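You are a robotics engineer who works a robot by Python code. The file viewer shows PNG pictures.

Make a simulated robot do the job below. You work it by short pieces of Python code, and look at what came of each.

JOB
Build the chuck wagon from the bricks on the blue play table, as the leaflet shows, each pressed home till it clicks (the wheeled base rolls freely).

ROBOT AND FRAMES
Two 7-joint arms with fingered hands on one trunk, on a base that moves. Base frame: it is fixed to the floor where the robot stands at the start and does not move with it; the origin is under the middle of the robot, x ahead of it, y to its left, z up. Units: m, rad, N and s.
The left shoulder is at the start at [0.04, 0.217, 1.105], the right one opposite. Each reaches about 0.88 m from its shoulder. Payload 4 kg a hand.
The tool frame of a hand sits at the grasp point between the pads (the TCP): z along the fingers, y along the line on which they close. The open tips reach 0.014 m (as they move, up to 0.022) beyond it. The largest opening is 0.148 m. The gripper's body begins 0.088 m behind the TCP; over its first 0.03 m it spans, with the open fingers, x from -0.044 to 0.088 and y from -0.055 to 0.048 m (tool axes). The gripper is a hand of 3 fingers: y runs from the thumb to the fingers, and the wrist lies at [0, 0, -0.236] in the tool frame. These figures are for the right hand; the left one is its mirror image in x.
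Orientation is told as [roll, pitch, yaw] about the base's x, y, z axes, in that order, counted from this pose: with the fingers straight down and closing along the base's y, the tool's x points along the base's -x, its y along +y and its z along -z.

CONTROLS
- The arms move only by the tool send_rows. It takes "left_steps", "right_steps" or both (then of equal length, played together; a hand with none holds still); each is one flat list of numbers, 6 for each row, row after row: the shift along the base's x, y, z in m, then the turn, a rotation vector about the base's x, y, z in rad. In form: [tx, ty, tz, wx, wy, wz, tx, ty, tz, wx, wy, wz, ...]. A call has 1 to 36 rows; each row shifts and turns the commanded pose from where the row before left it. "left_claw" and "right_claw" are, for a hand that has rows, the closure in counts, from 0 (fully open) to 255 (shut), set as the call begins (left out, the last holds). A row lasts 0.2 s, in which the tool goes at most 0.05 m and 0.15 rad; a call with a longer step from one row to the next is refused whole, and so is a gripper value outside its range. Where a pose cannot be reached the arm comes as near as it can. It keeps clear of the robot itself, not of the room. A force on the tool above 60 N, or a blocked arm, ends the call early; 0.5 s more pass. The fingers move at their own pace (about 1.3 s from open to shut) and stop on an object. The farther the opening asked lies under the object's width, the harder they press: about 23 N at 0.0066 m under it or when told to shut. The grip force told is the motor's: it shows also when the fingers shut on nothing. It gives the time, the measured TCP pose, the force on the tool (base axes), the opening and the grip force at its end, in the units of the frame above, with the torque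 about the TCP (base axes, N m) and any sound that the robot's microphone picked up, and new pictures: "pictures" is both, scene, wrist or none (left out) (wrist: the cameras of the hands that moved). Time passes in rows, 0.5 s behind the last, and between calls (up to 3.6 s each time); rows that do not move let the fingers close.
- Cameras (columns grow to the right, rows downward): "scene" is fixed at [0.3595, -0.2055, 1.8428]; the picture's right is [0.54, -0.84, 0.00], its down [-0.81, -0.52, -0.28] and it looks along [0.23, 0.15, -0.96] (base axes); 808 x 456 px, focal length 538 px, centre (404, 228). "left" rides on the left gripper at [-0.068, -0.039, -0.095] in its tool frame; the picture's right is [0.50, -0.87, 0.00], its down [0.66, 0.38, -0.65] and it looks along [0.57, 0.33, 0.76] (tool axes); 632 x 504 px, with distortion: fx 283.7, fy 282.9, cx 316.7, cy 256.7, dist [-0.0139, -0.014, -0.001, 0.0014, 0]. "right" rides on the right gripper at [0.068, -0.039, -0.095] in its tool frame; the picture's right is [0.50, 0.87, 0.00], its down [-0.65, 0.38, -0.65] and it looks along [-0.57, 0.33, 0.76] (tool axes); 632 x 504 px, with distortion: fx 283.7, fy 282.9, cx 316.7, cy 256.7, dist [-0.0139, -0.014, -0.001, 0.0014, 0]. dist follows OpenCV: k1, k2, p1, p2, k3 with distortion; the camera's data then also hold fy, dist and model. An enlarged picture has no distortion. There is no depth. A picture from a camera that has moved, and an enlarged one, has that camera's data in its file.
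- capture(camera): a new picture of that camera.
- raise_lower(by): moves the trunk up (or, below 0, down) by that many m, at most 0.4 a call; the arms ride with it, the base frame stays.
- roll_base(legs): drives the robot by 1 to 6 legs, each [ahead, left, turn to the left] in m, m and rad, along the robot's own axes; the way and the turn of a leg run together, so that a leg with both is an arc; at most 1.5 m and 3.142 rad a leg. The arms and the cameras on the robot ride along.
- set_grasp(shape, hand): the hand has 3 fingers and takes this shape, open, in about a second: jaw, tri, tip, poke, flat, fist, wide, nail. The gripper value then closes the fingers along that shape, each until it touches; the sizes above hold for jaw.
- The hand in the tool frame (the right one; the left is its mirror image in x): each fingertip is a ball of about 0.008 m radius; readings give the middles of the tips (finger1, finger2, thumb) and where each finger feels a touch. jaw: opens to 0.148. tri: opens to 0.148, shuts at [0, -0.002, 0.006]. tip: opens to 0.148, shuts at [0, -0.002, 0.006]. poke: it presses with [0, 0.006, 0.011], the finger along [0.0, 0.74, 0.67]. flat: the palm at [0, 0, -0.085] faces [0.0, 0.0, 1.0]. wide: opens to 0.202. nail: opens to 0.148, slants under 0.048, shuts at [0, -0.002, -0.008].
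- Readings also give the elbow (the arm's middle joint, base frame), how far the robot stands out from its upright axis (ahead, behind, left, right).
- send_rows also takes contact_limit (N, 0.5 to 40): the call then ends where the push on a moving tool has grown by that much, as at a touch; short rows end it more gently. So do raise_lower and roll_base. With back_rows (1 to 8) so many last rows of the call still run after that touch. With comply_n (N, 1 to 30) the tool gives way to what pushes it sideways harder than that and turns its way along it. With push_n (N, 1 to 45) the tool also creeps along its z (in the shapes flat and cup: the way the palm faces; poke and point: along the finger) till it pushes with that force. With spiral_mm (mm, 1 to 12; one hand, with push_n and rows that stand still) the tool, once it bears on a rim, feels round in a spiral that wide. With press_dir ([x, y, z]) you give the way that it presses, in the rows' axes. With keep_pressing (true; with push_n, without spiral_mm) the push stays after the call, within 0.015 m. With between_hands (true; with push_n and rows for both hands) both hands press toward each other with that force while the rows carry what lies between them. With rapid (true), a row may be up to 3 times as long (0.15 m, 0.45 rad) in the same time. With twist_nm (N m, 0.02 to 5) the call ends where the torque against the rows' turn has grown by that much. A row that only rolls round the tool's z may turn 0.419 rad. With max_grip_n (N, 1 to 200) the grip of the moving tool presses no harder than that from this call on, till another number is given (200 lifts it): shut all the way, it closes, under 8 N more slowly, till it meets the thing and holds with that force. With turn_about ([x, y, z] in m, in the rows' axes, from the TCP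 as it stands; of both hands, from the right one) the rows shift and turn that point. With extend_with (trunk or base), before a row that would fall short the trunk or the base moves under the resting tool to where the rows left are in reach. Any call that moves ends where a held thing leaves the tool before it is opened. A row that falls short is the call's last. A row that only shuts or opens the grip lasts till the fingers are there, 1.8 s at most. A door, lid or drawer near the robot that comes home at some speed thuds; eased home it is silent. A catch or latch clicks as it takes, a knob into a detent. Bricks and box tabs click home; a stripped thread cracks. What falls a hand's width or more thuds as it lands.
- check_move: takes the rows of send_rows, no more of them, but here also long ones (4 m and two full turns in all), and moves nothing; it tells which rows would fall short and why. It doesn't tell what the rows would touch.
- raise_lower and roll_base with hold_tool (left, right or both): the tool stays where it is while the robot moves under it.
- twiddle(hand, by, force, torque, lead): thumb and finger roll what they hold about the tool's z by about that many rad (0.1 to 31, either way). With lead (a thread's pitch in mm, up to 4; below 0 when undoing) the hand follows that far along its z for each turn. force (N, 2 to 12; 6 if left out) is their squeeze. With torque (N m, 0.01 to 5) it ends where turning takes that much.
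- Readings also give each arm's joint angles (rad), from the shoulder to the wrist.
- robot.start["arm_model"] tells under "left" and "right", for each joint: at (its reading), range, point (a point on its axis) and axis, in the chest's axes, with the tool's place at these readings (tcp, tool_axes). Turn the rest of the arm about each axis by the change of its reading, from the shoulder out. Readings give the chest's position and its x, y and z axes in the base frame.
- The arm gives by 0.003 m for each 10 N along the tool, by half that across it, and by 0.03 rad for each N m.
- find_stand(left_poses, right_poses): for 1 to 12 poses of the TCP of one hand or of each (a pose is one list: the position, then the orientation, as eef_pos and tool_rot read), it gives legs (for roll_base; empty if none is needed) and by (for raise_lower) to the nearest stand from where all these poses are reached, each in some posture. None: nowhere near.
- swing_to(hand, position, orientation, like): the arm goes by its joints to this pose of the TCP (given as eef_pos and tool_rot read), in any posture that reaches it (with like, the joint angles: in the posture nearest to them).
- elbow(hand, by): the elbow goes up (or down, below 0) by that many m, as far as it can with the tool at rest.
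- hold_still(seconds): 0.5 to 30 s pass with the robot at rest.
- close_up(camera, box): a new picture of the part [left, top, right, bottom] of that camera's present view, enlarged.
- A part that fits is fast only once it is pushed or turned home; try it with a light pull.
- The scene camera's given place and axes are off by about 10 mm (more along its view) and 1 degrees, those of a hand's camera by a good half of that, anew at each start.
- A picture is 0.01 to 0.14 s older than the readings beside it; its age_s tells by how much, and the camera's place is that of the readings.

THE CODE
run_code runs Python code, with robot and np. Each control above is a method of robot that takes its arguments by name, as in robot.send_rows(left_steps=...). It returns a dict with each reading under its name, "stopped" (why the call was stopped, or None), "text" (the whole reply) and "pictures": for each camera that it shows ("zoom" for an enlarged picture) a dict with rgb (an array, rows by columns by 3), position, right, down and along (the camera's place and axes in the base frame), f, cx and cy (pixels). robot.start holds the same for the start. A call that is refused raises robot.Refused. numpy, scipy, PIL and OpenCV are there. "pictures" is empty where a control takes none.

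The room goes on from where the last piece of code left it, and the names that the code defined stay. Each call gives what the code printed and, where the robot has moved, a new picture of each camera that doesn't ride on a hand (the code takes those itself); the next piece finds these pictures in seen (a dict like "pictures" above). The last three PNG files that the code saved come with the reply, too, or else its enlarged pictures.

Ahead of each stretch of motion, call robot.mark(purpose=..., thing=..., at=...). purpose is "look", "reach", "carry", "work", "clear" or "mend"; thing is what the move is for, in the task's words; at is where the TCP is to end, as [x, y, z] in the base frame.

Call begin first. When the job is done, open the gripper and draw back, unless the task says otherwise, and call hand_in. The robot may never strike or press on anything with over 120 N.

Request:
begin()

```text
The code runs in /workdir/runs/start0.
t: 0.0
left_eef_pos: [0.5753, 0.2142, 1.0442]
left_tool_rot: [0.0, 0.0, -0.001]
left_wrist_force: [0.2, -0.7, -0.1]
left_ft_torque: [-0.02, 0.0, 0.01]
left_opening: 0.1479
left_gripper_force: 0.1
left_shape: jaw
left_fingertips: [[-0.071, 0.0411, 0.0065], [0.0715, 0.0409, 0.0058], [-0.0002, -0.0819, 0.0064]]
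left_joint angles: [2.019, 0.518, -1.819, 1.251, -1.897, 2.061, -1.559]
left_elbow: [0.3439, 0.3738, 1.2406]
right_eef_pos: [0.409, -0.1923, 1.0332]
right_tool_rot: [0.0, 0.002, -0.001]
right_wrist_force: [-0.3, 0.0, -0.3]
right_ft_torque: [-0.01, 0.04, -0.01]
right_opening: 0.1479
right_gripper_force: 0.0
right_shape: jaw
right_fingertips: [[0.0708, 0.0418, 0.0059], [-0.0712, 0.041, 0.0067], [-0.0002, -0.0828, 0.0063]]
right_joint angles: [1.808, 0.744, -1.311, 2.018, -2.11, 2.37, 2.03]
right_elbow: [0.3204, -0.4416, 1.1812]
trunk travel left (down, up): [-0.275, 0.231]
robot x, y, heading: [-0.0012, -0.0007, -0.001]
stands out: [0.67, 0.276, 0.448, 0.513]
chest position: [0.0037, -0.0001, 1.1046]
chest axes: [[1.0, 0.0, -0.0047], [0.0, 1.0, 0.0002], [0.0047, -0.0002, 1.0]]
at 0 s; pictures: scene
```

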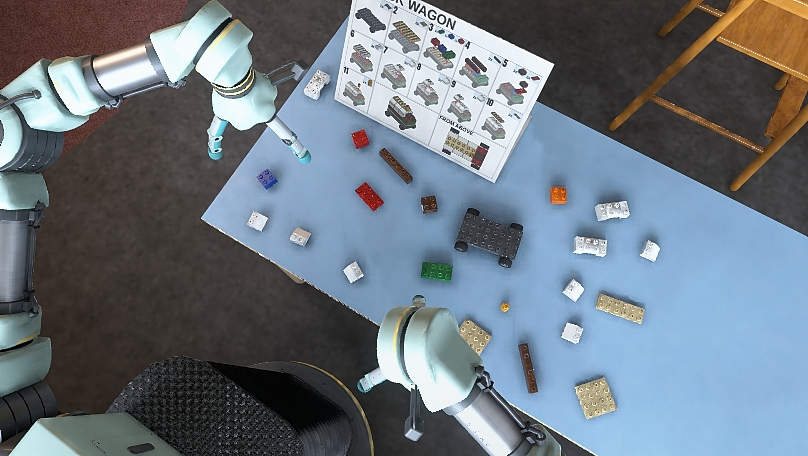

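```python
from PIL import Image
import cv2
def save(p,name):
    Image.fromarray(p['rgb']).save(name)
r=robot.close_up(camera='scene',box=[330,0,560,190])
print(r['text'])
z=r['pictures']['zoom']; print({k:v for k,v in z.items() if k!='rgb'}, z['rgb'].shape)
save(z,'leaf.png')
print(robot.start.keys())
print(robot.start['arm_model'])
```

```text
2.40 times; it has an f, cx and cy of its own
{'position': array([ 0.3595, -0.2055,  1.8428]), 'right': array([ 0.5437, -0.8393,  0.    ]), 'down': array([-0.8057, -0.5219, -0.28  ]), 'along': array([ 0.235 ,  0.1522, -0.96  ]), 'f': 1292.5, 'cx': 305.6, 'cy': 547.2, 'age_s': 0.089} (456, 808, 3)
dict_keys(['stopped', 'text', 't', 'left_eef_pos', 'left_tool_rot', 'left_wrist_force', 'left_ft_torque', 'left_opening', 'left_gripper_force', 'left_shape', 'left_fingertips', 'left_joint angles', 'left_elbow', 'right_eef_pos', 'right_tool_rot', 'right_wrist_force', 'right_ft_torque', 'right_opening', 'right_gripper_force', 'right_shape', 'right_fingertips', 'right_joint angles', 'right_elbow', 'trunk travel left (down, up)', 'robot x, y, heading', 'stands out', 'chest position', 'chest axes', 'pictures', 'arm_model'])
{'left': {'at': [2.01865, 0.51766, -1.81793, 1.2521, -1.8963, 2.06036, -1.55945], 'range': [[-1.15192, 2.96706], [-0.40143, 2.56563], [-2.56563, 2.56563], [0.03491, 2.51327], [-2.86234, 2.86234], [-2.86234, 2.86234], [-3.00197, 3.00197]], 'point': [[0.0348, 0.1466, 0.001], [0.0348, 0.2168, 0.001], [0.1204, 0.271, 0.0426], [0.3364, 0.3722, 0.1394], [0.4208, 0.3369, 0.1601], [0.5637, 0.215, 0.1808], [0.5642, 0.215, 0.1258]], 'axis': [[0.0, -1.0, 0.0002], [-0.4373, 0.0002, 0.8993], [-0.7815, -0.4949, -0.3799], [0.3151, 0.2125, -0.925], [-0.7562, 0.6451, -0.1094], [0.005, 0.866, 0.5001], [-0.0091, 0.0002, 1.0]], 'slides': [False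, False, False, False, False, False, False], 'tcp': [0.5658, 0.215, -0.0549], 'tool_axes': [[-1.0, -0.0004, -0.0091], [-0.0004, 1.0, -0.0002], [0.0091, -0.0002, -1.0]]}, 'right': {'at': [1.80886, 0.74281, -1.31161, 2.01725, -2.11098, 2.37103, 2.03017], 'range': [[-1.15192, 2.96706], [-0.40143, 2.56563], [-2.56563, 2.56563], [0.03491, 2.51327], [-2.86234, 2.86234], [-2.86234, 2.86234], [-3.00197, 3.00197]], 'point': [[0.0348, -0.1462, 0.001], [0.0348, -0.2164, 0.001], [0.1131, -0.2905, 0.0205], [0.3131, -0.442, 0.078], [0.3584, -0.368, 0.1138], [0.3977, -0.1916, 0.1685], [0.3982, -0.1916, 0.1135]], 'axis': [[0.0, -1.0, 0.0002], [0.2405, -0.0002, -0.9707], [0.7149, -0.6764, 0.1772], [-0.4008, -0.1886, 0.8966], [0.2081, 0.9343, 0.2896], [-0.3801, 0.776, -0.5033], [0.0082, 0.0, -1.0]], 'slides': [False, False, False, False, False, False, False], 'tcp': [0.3997, -0.1916, -0.0672], 'tool_axes': [[-1.0, -0.0003, -0.0082], [-0.0003, 1.0, 0.0], [0.0082, 0.0, -1.0]]}}
at 0 s; pictures: leaf.png
```

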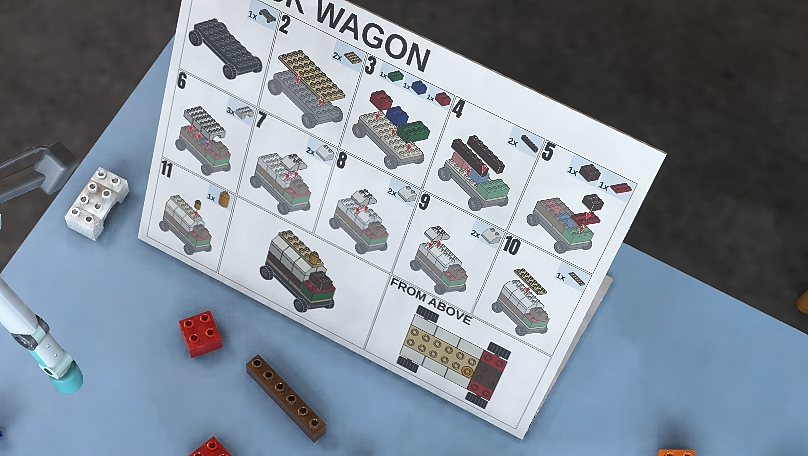

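```python
def zoom(box,cam='scene'):
    r=robot.close_up(camera=cam,box=[float(b) for b in box])
    return r['pictures']['zoom']
def zc(cx,cy,k=6,cam='scene'):
    W,H=(808,456) if cam=='scene' else (632,504)
    w,h=W/k,H/k
    x0=min(max(cx-w/2,0),W-w); y0=min(max(cy-h/2,0),H-h)
    return zoom([x0,y0,x0+w,y0+h],cam)
def up(img,s=2):
    return cv2.resize(img,None,fx=s,fy=s,interpolation=cv2.INTER_CUBIC)
for i,(cx,cy) in enumerate([(400,35),(490,75),(395,85)]):
    z=zc(cx,cy)
    Image.fromarray(up(z['rgb'])).save(f'l{i}.png')
```

```text
at 0 s; pictures: l0.png, l1.png, l2.png
```

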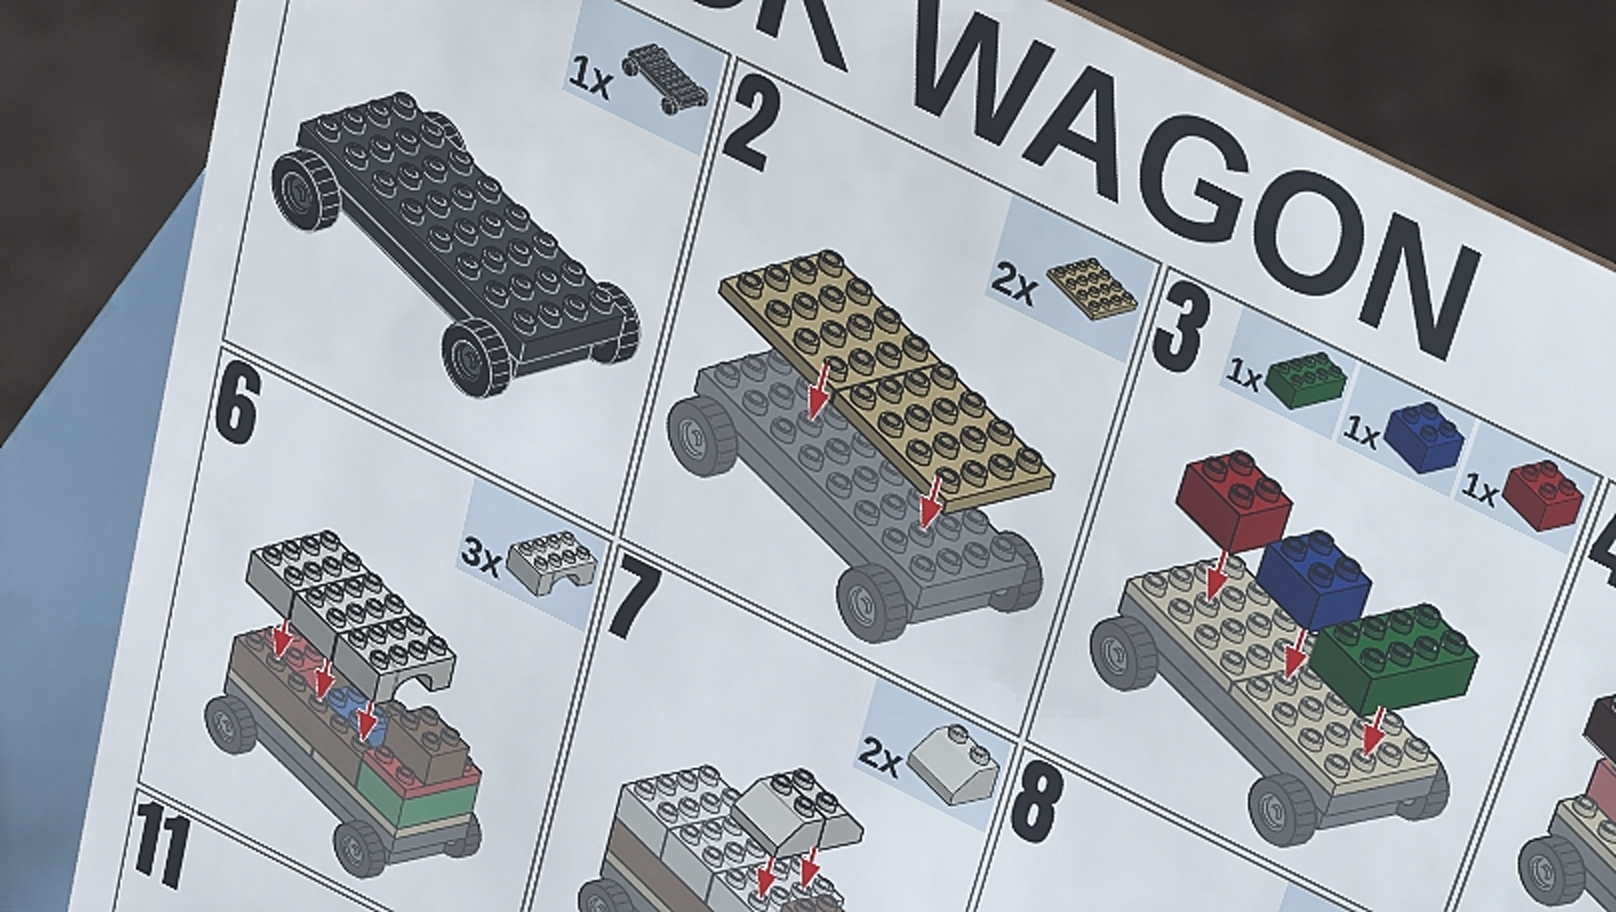

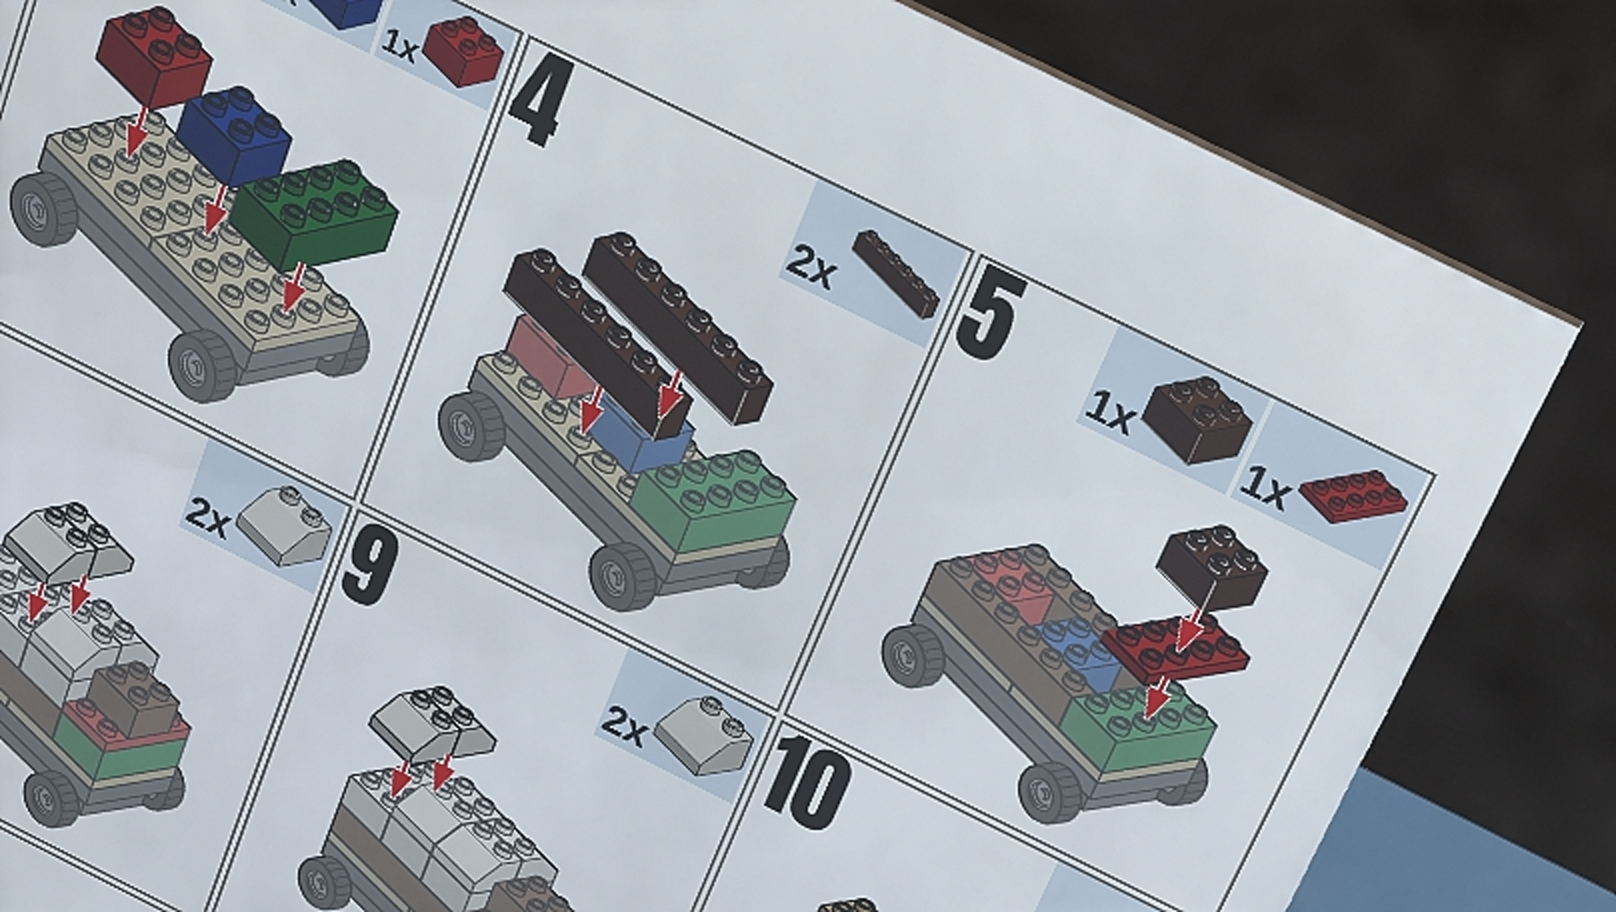

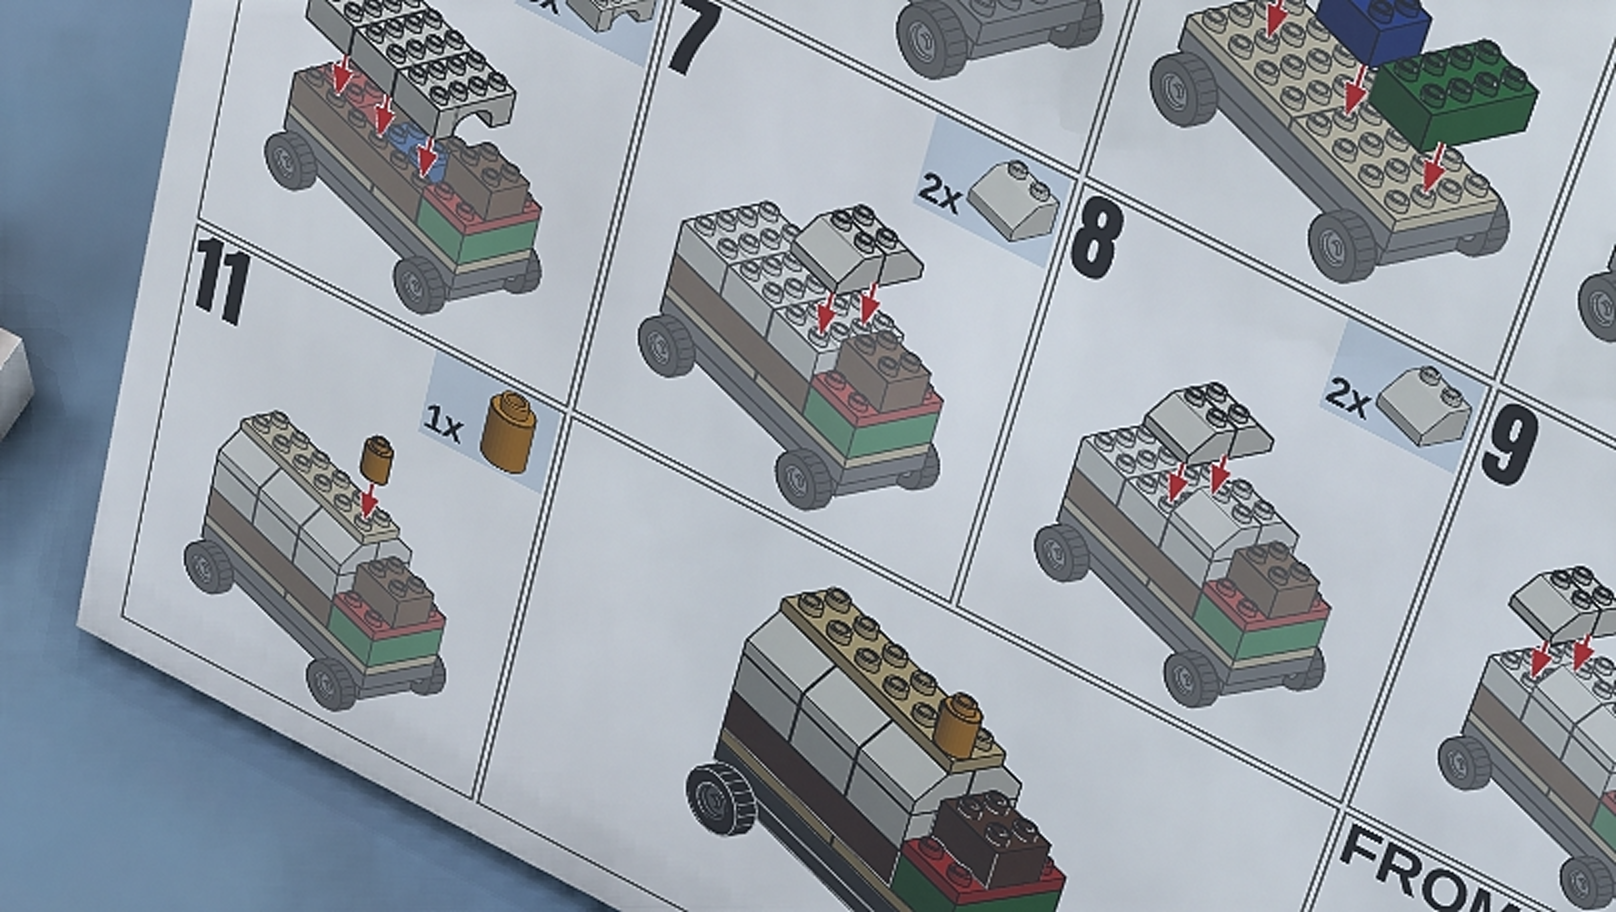

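```python
for i,(cx,cy) in enumerate([(475,120),(450,150)]):
    z=zc(cx,cy)
    Image.fromarray(up(z['rgb'])).save(f'l{i}.png')
z=zc(440,50); Image.fromarray(up(z['rgb'][100:400,250:650],4)).save('l2.png')
```

```text
at 0 s; pictures: l0.png, l1.png, l2.png
```

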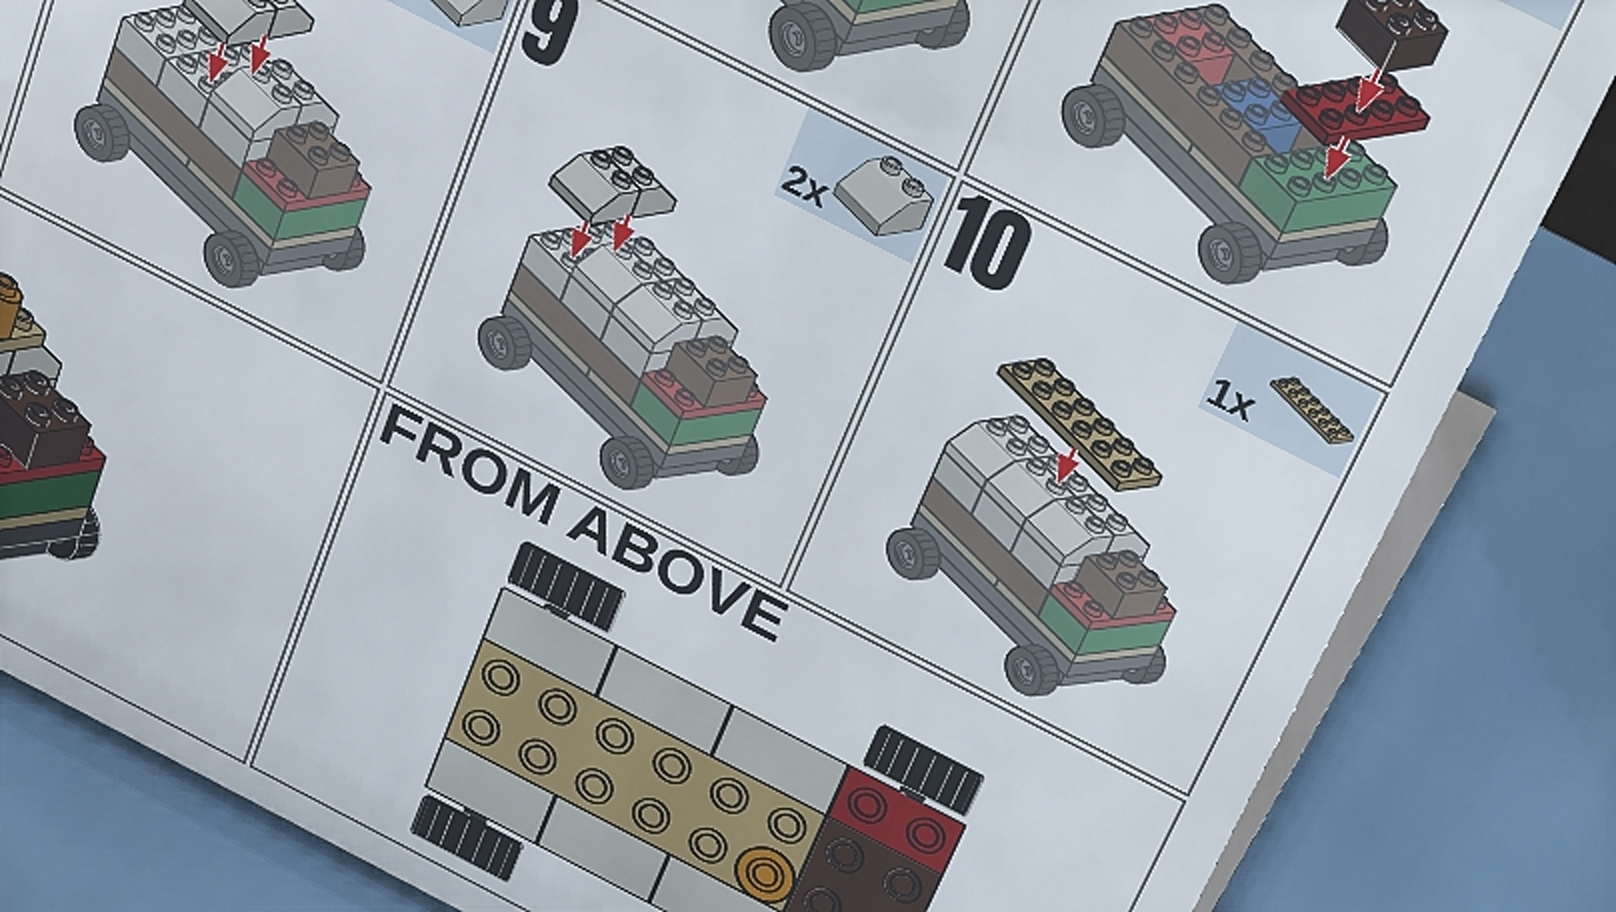

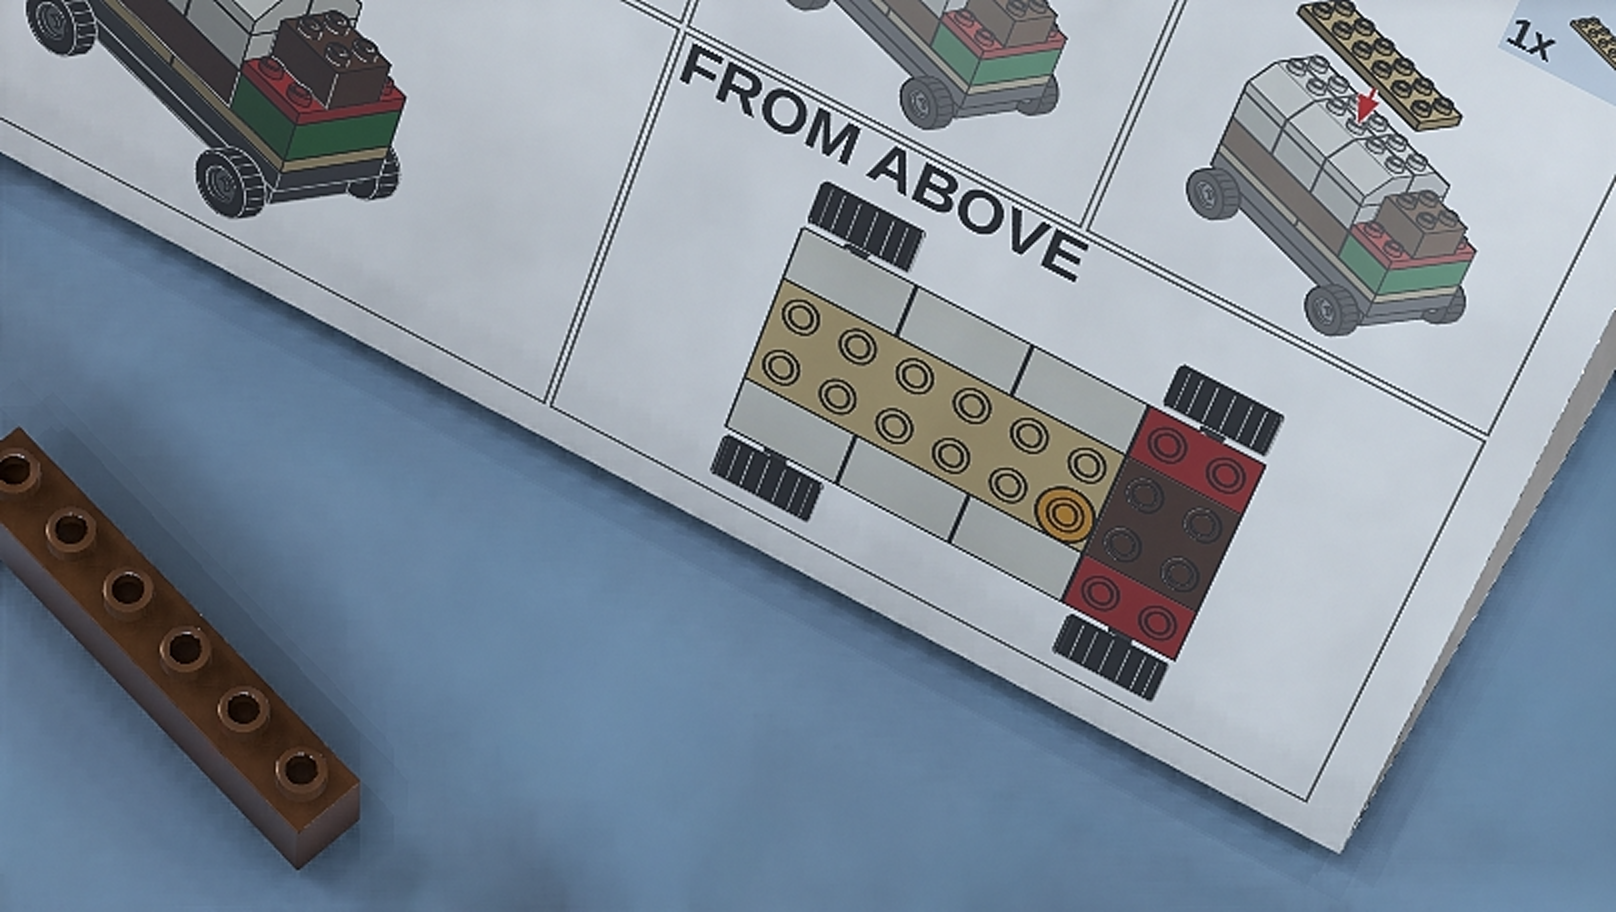

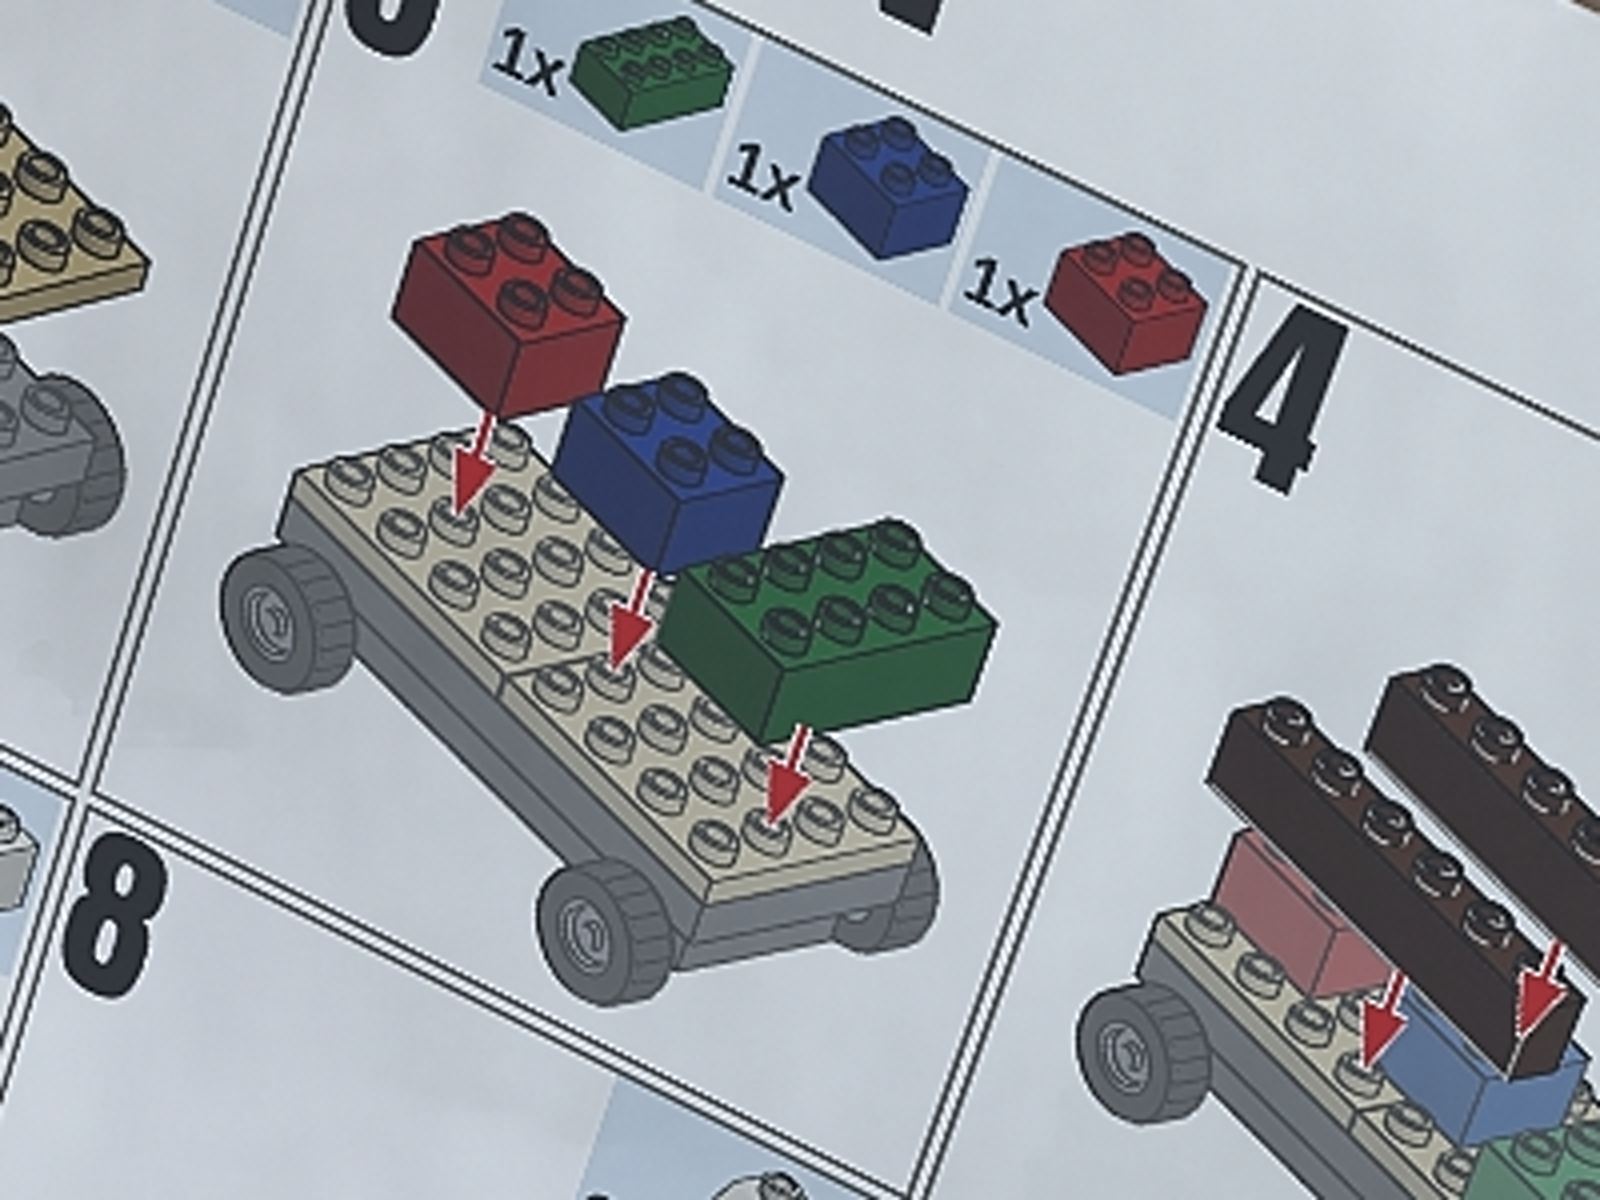

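```python
Z={}
for i,(cx,cy) in enumerate([(300,220),(450,230),(590,230)]):
    z=zc(cx,cy,3.5); Z[i]=z
    Image.fromarray(up(z['rgb'])).save(f'l{i}.png')
```

```text
at 0 s; pictures: l0.png, l1.png, l2.png
```

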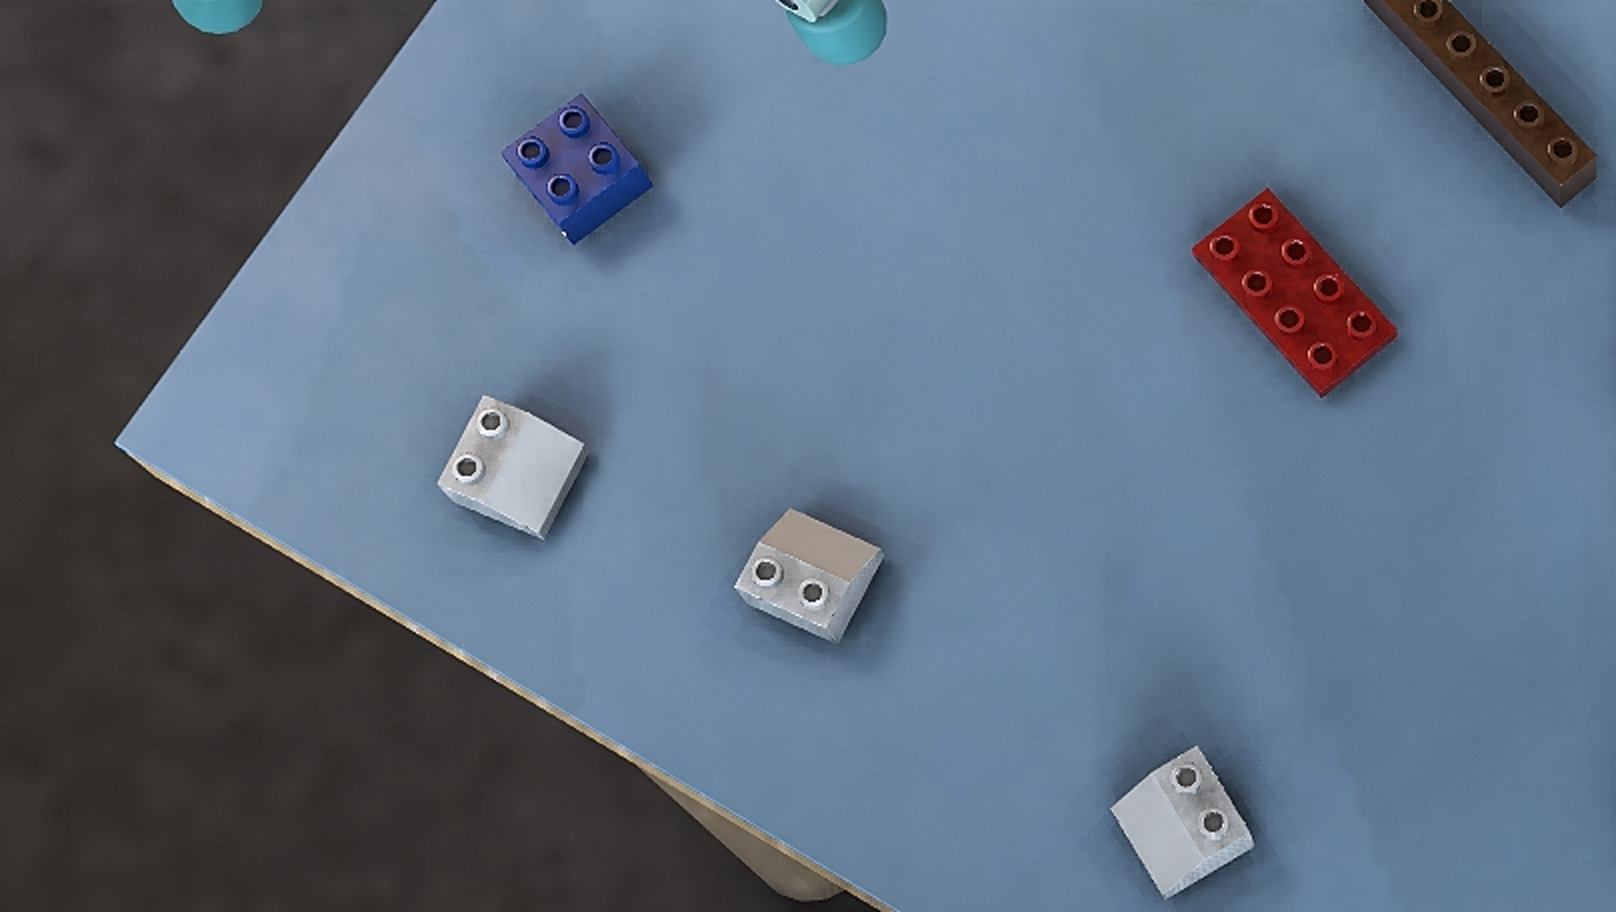

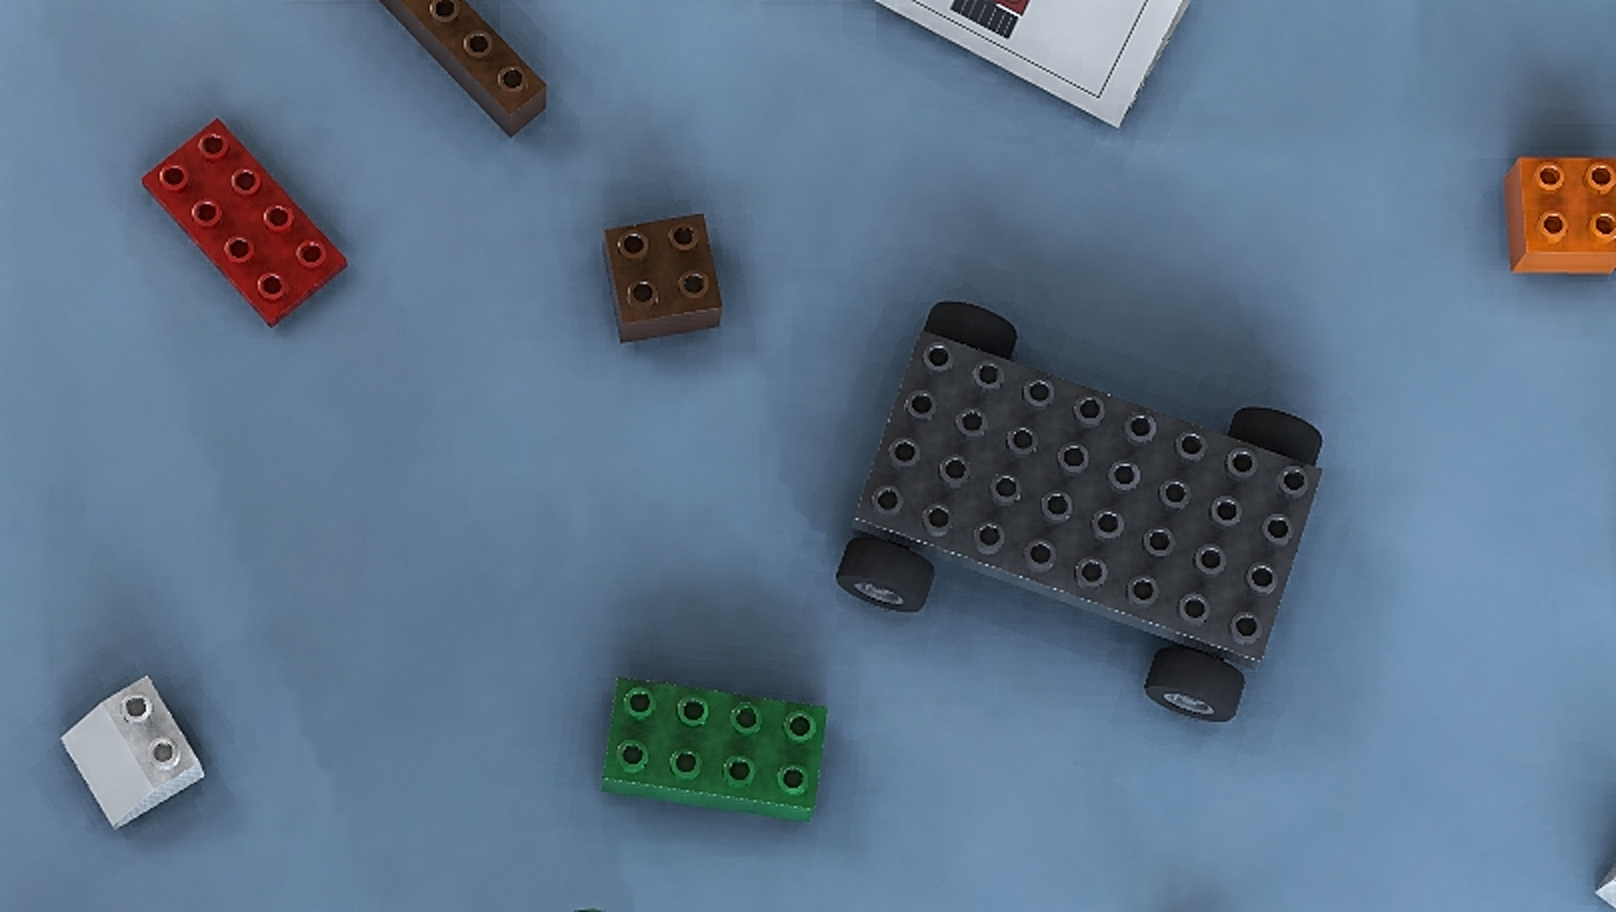

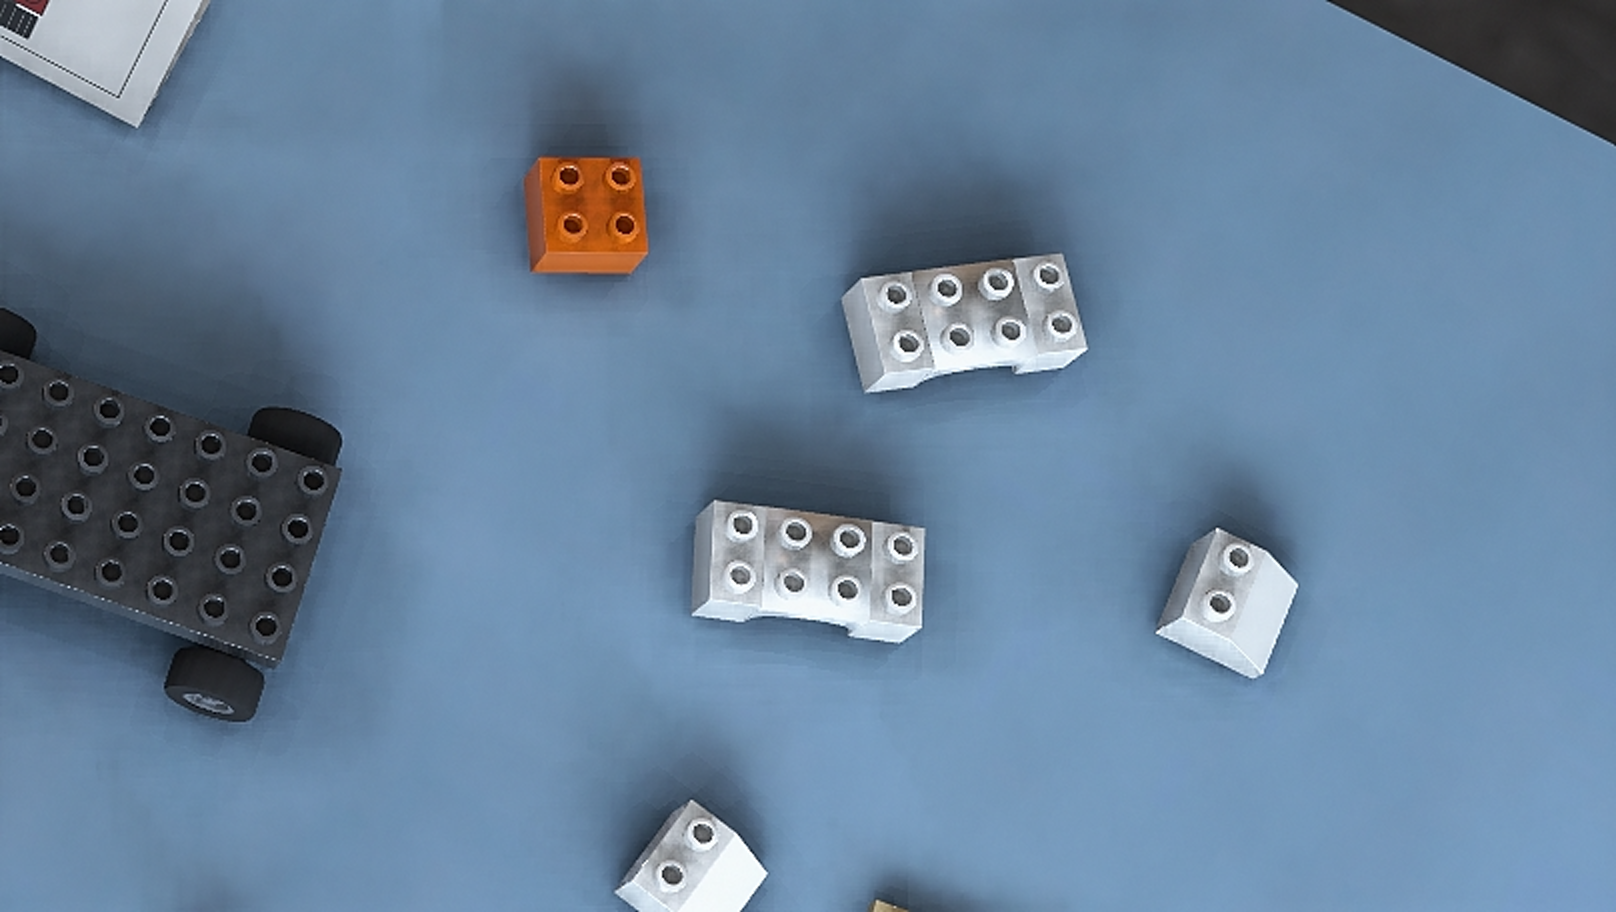

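```python
z=zc(560,355,3.2); Z[3]=z
Image.fromarray(up(z['rgb'])).save(f'l0.png')
L0=robot.capture(camera='left')['pictures']['left']
R0=robot.capture(camera='right')['pictures']['right']
Image.fromarray(up(L0['rgb'])).save('l1.png')
Image.fromarray(up(R0['rgb'])).save('l2.png')
print({k:v for k,v in L0.items() if k!='rgb'})
print({k:v for k,v in R0.items() if k!='rgb'})
```

```text
{'position': array([0.6432, 0.1773, 1.1369]), 'right': array([-4.992e-01, -8.664e-01,  4.000e-04]), 'down': array([-0.6555,  0.378 ,  0.6539]), 'along': array([-0.5667,  0.3262, -0.7567]), 'f': 283.7, 'cx': 316.7, 'cy': 256.7, 'fy': 282.9, 'dist': array([-0.0139, -0.014 , -0.001 ,  0.0014,  0.    ]), 'model': 'radial', 'age_s': 0.05}
{'position': array([ 0.3413, -0.2317,  1.126 ]), 'right': array([-0.5008,  0.8656,  0.0011]), 'down': array([0.6545, 0.3779, 0.6549]), 'along': array([ 0.5664,  0.3287, -0.7557]), 'f': 283.7, 'cx': 316.7, 'cy': 256.7, 'fy': 282.9, 'dist': array([-0.0139, -0.014 , -0.001 ,  0.0014,  0.    ]), 'model': 'radial', 'age_s': 0.018}
at 0 s; pictures: l0.png, l1.png, l2.png
```

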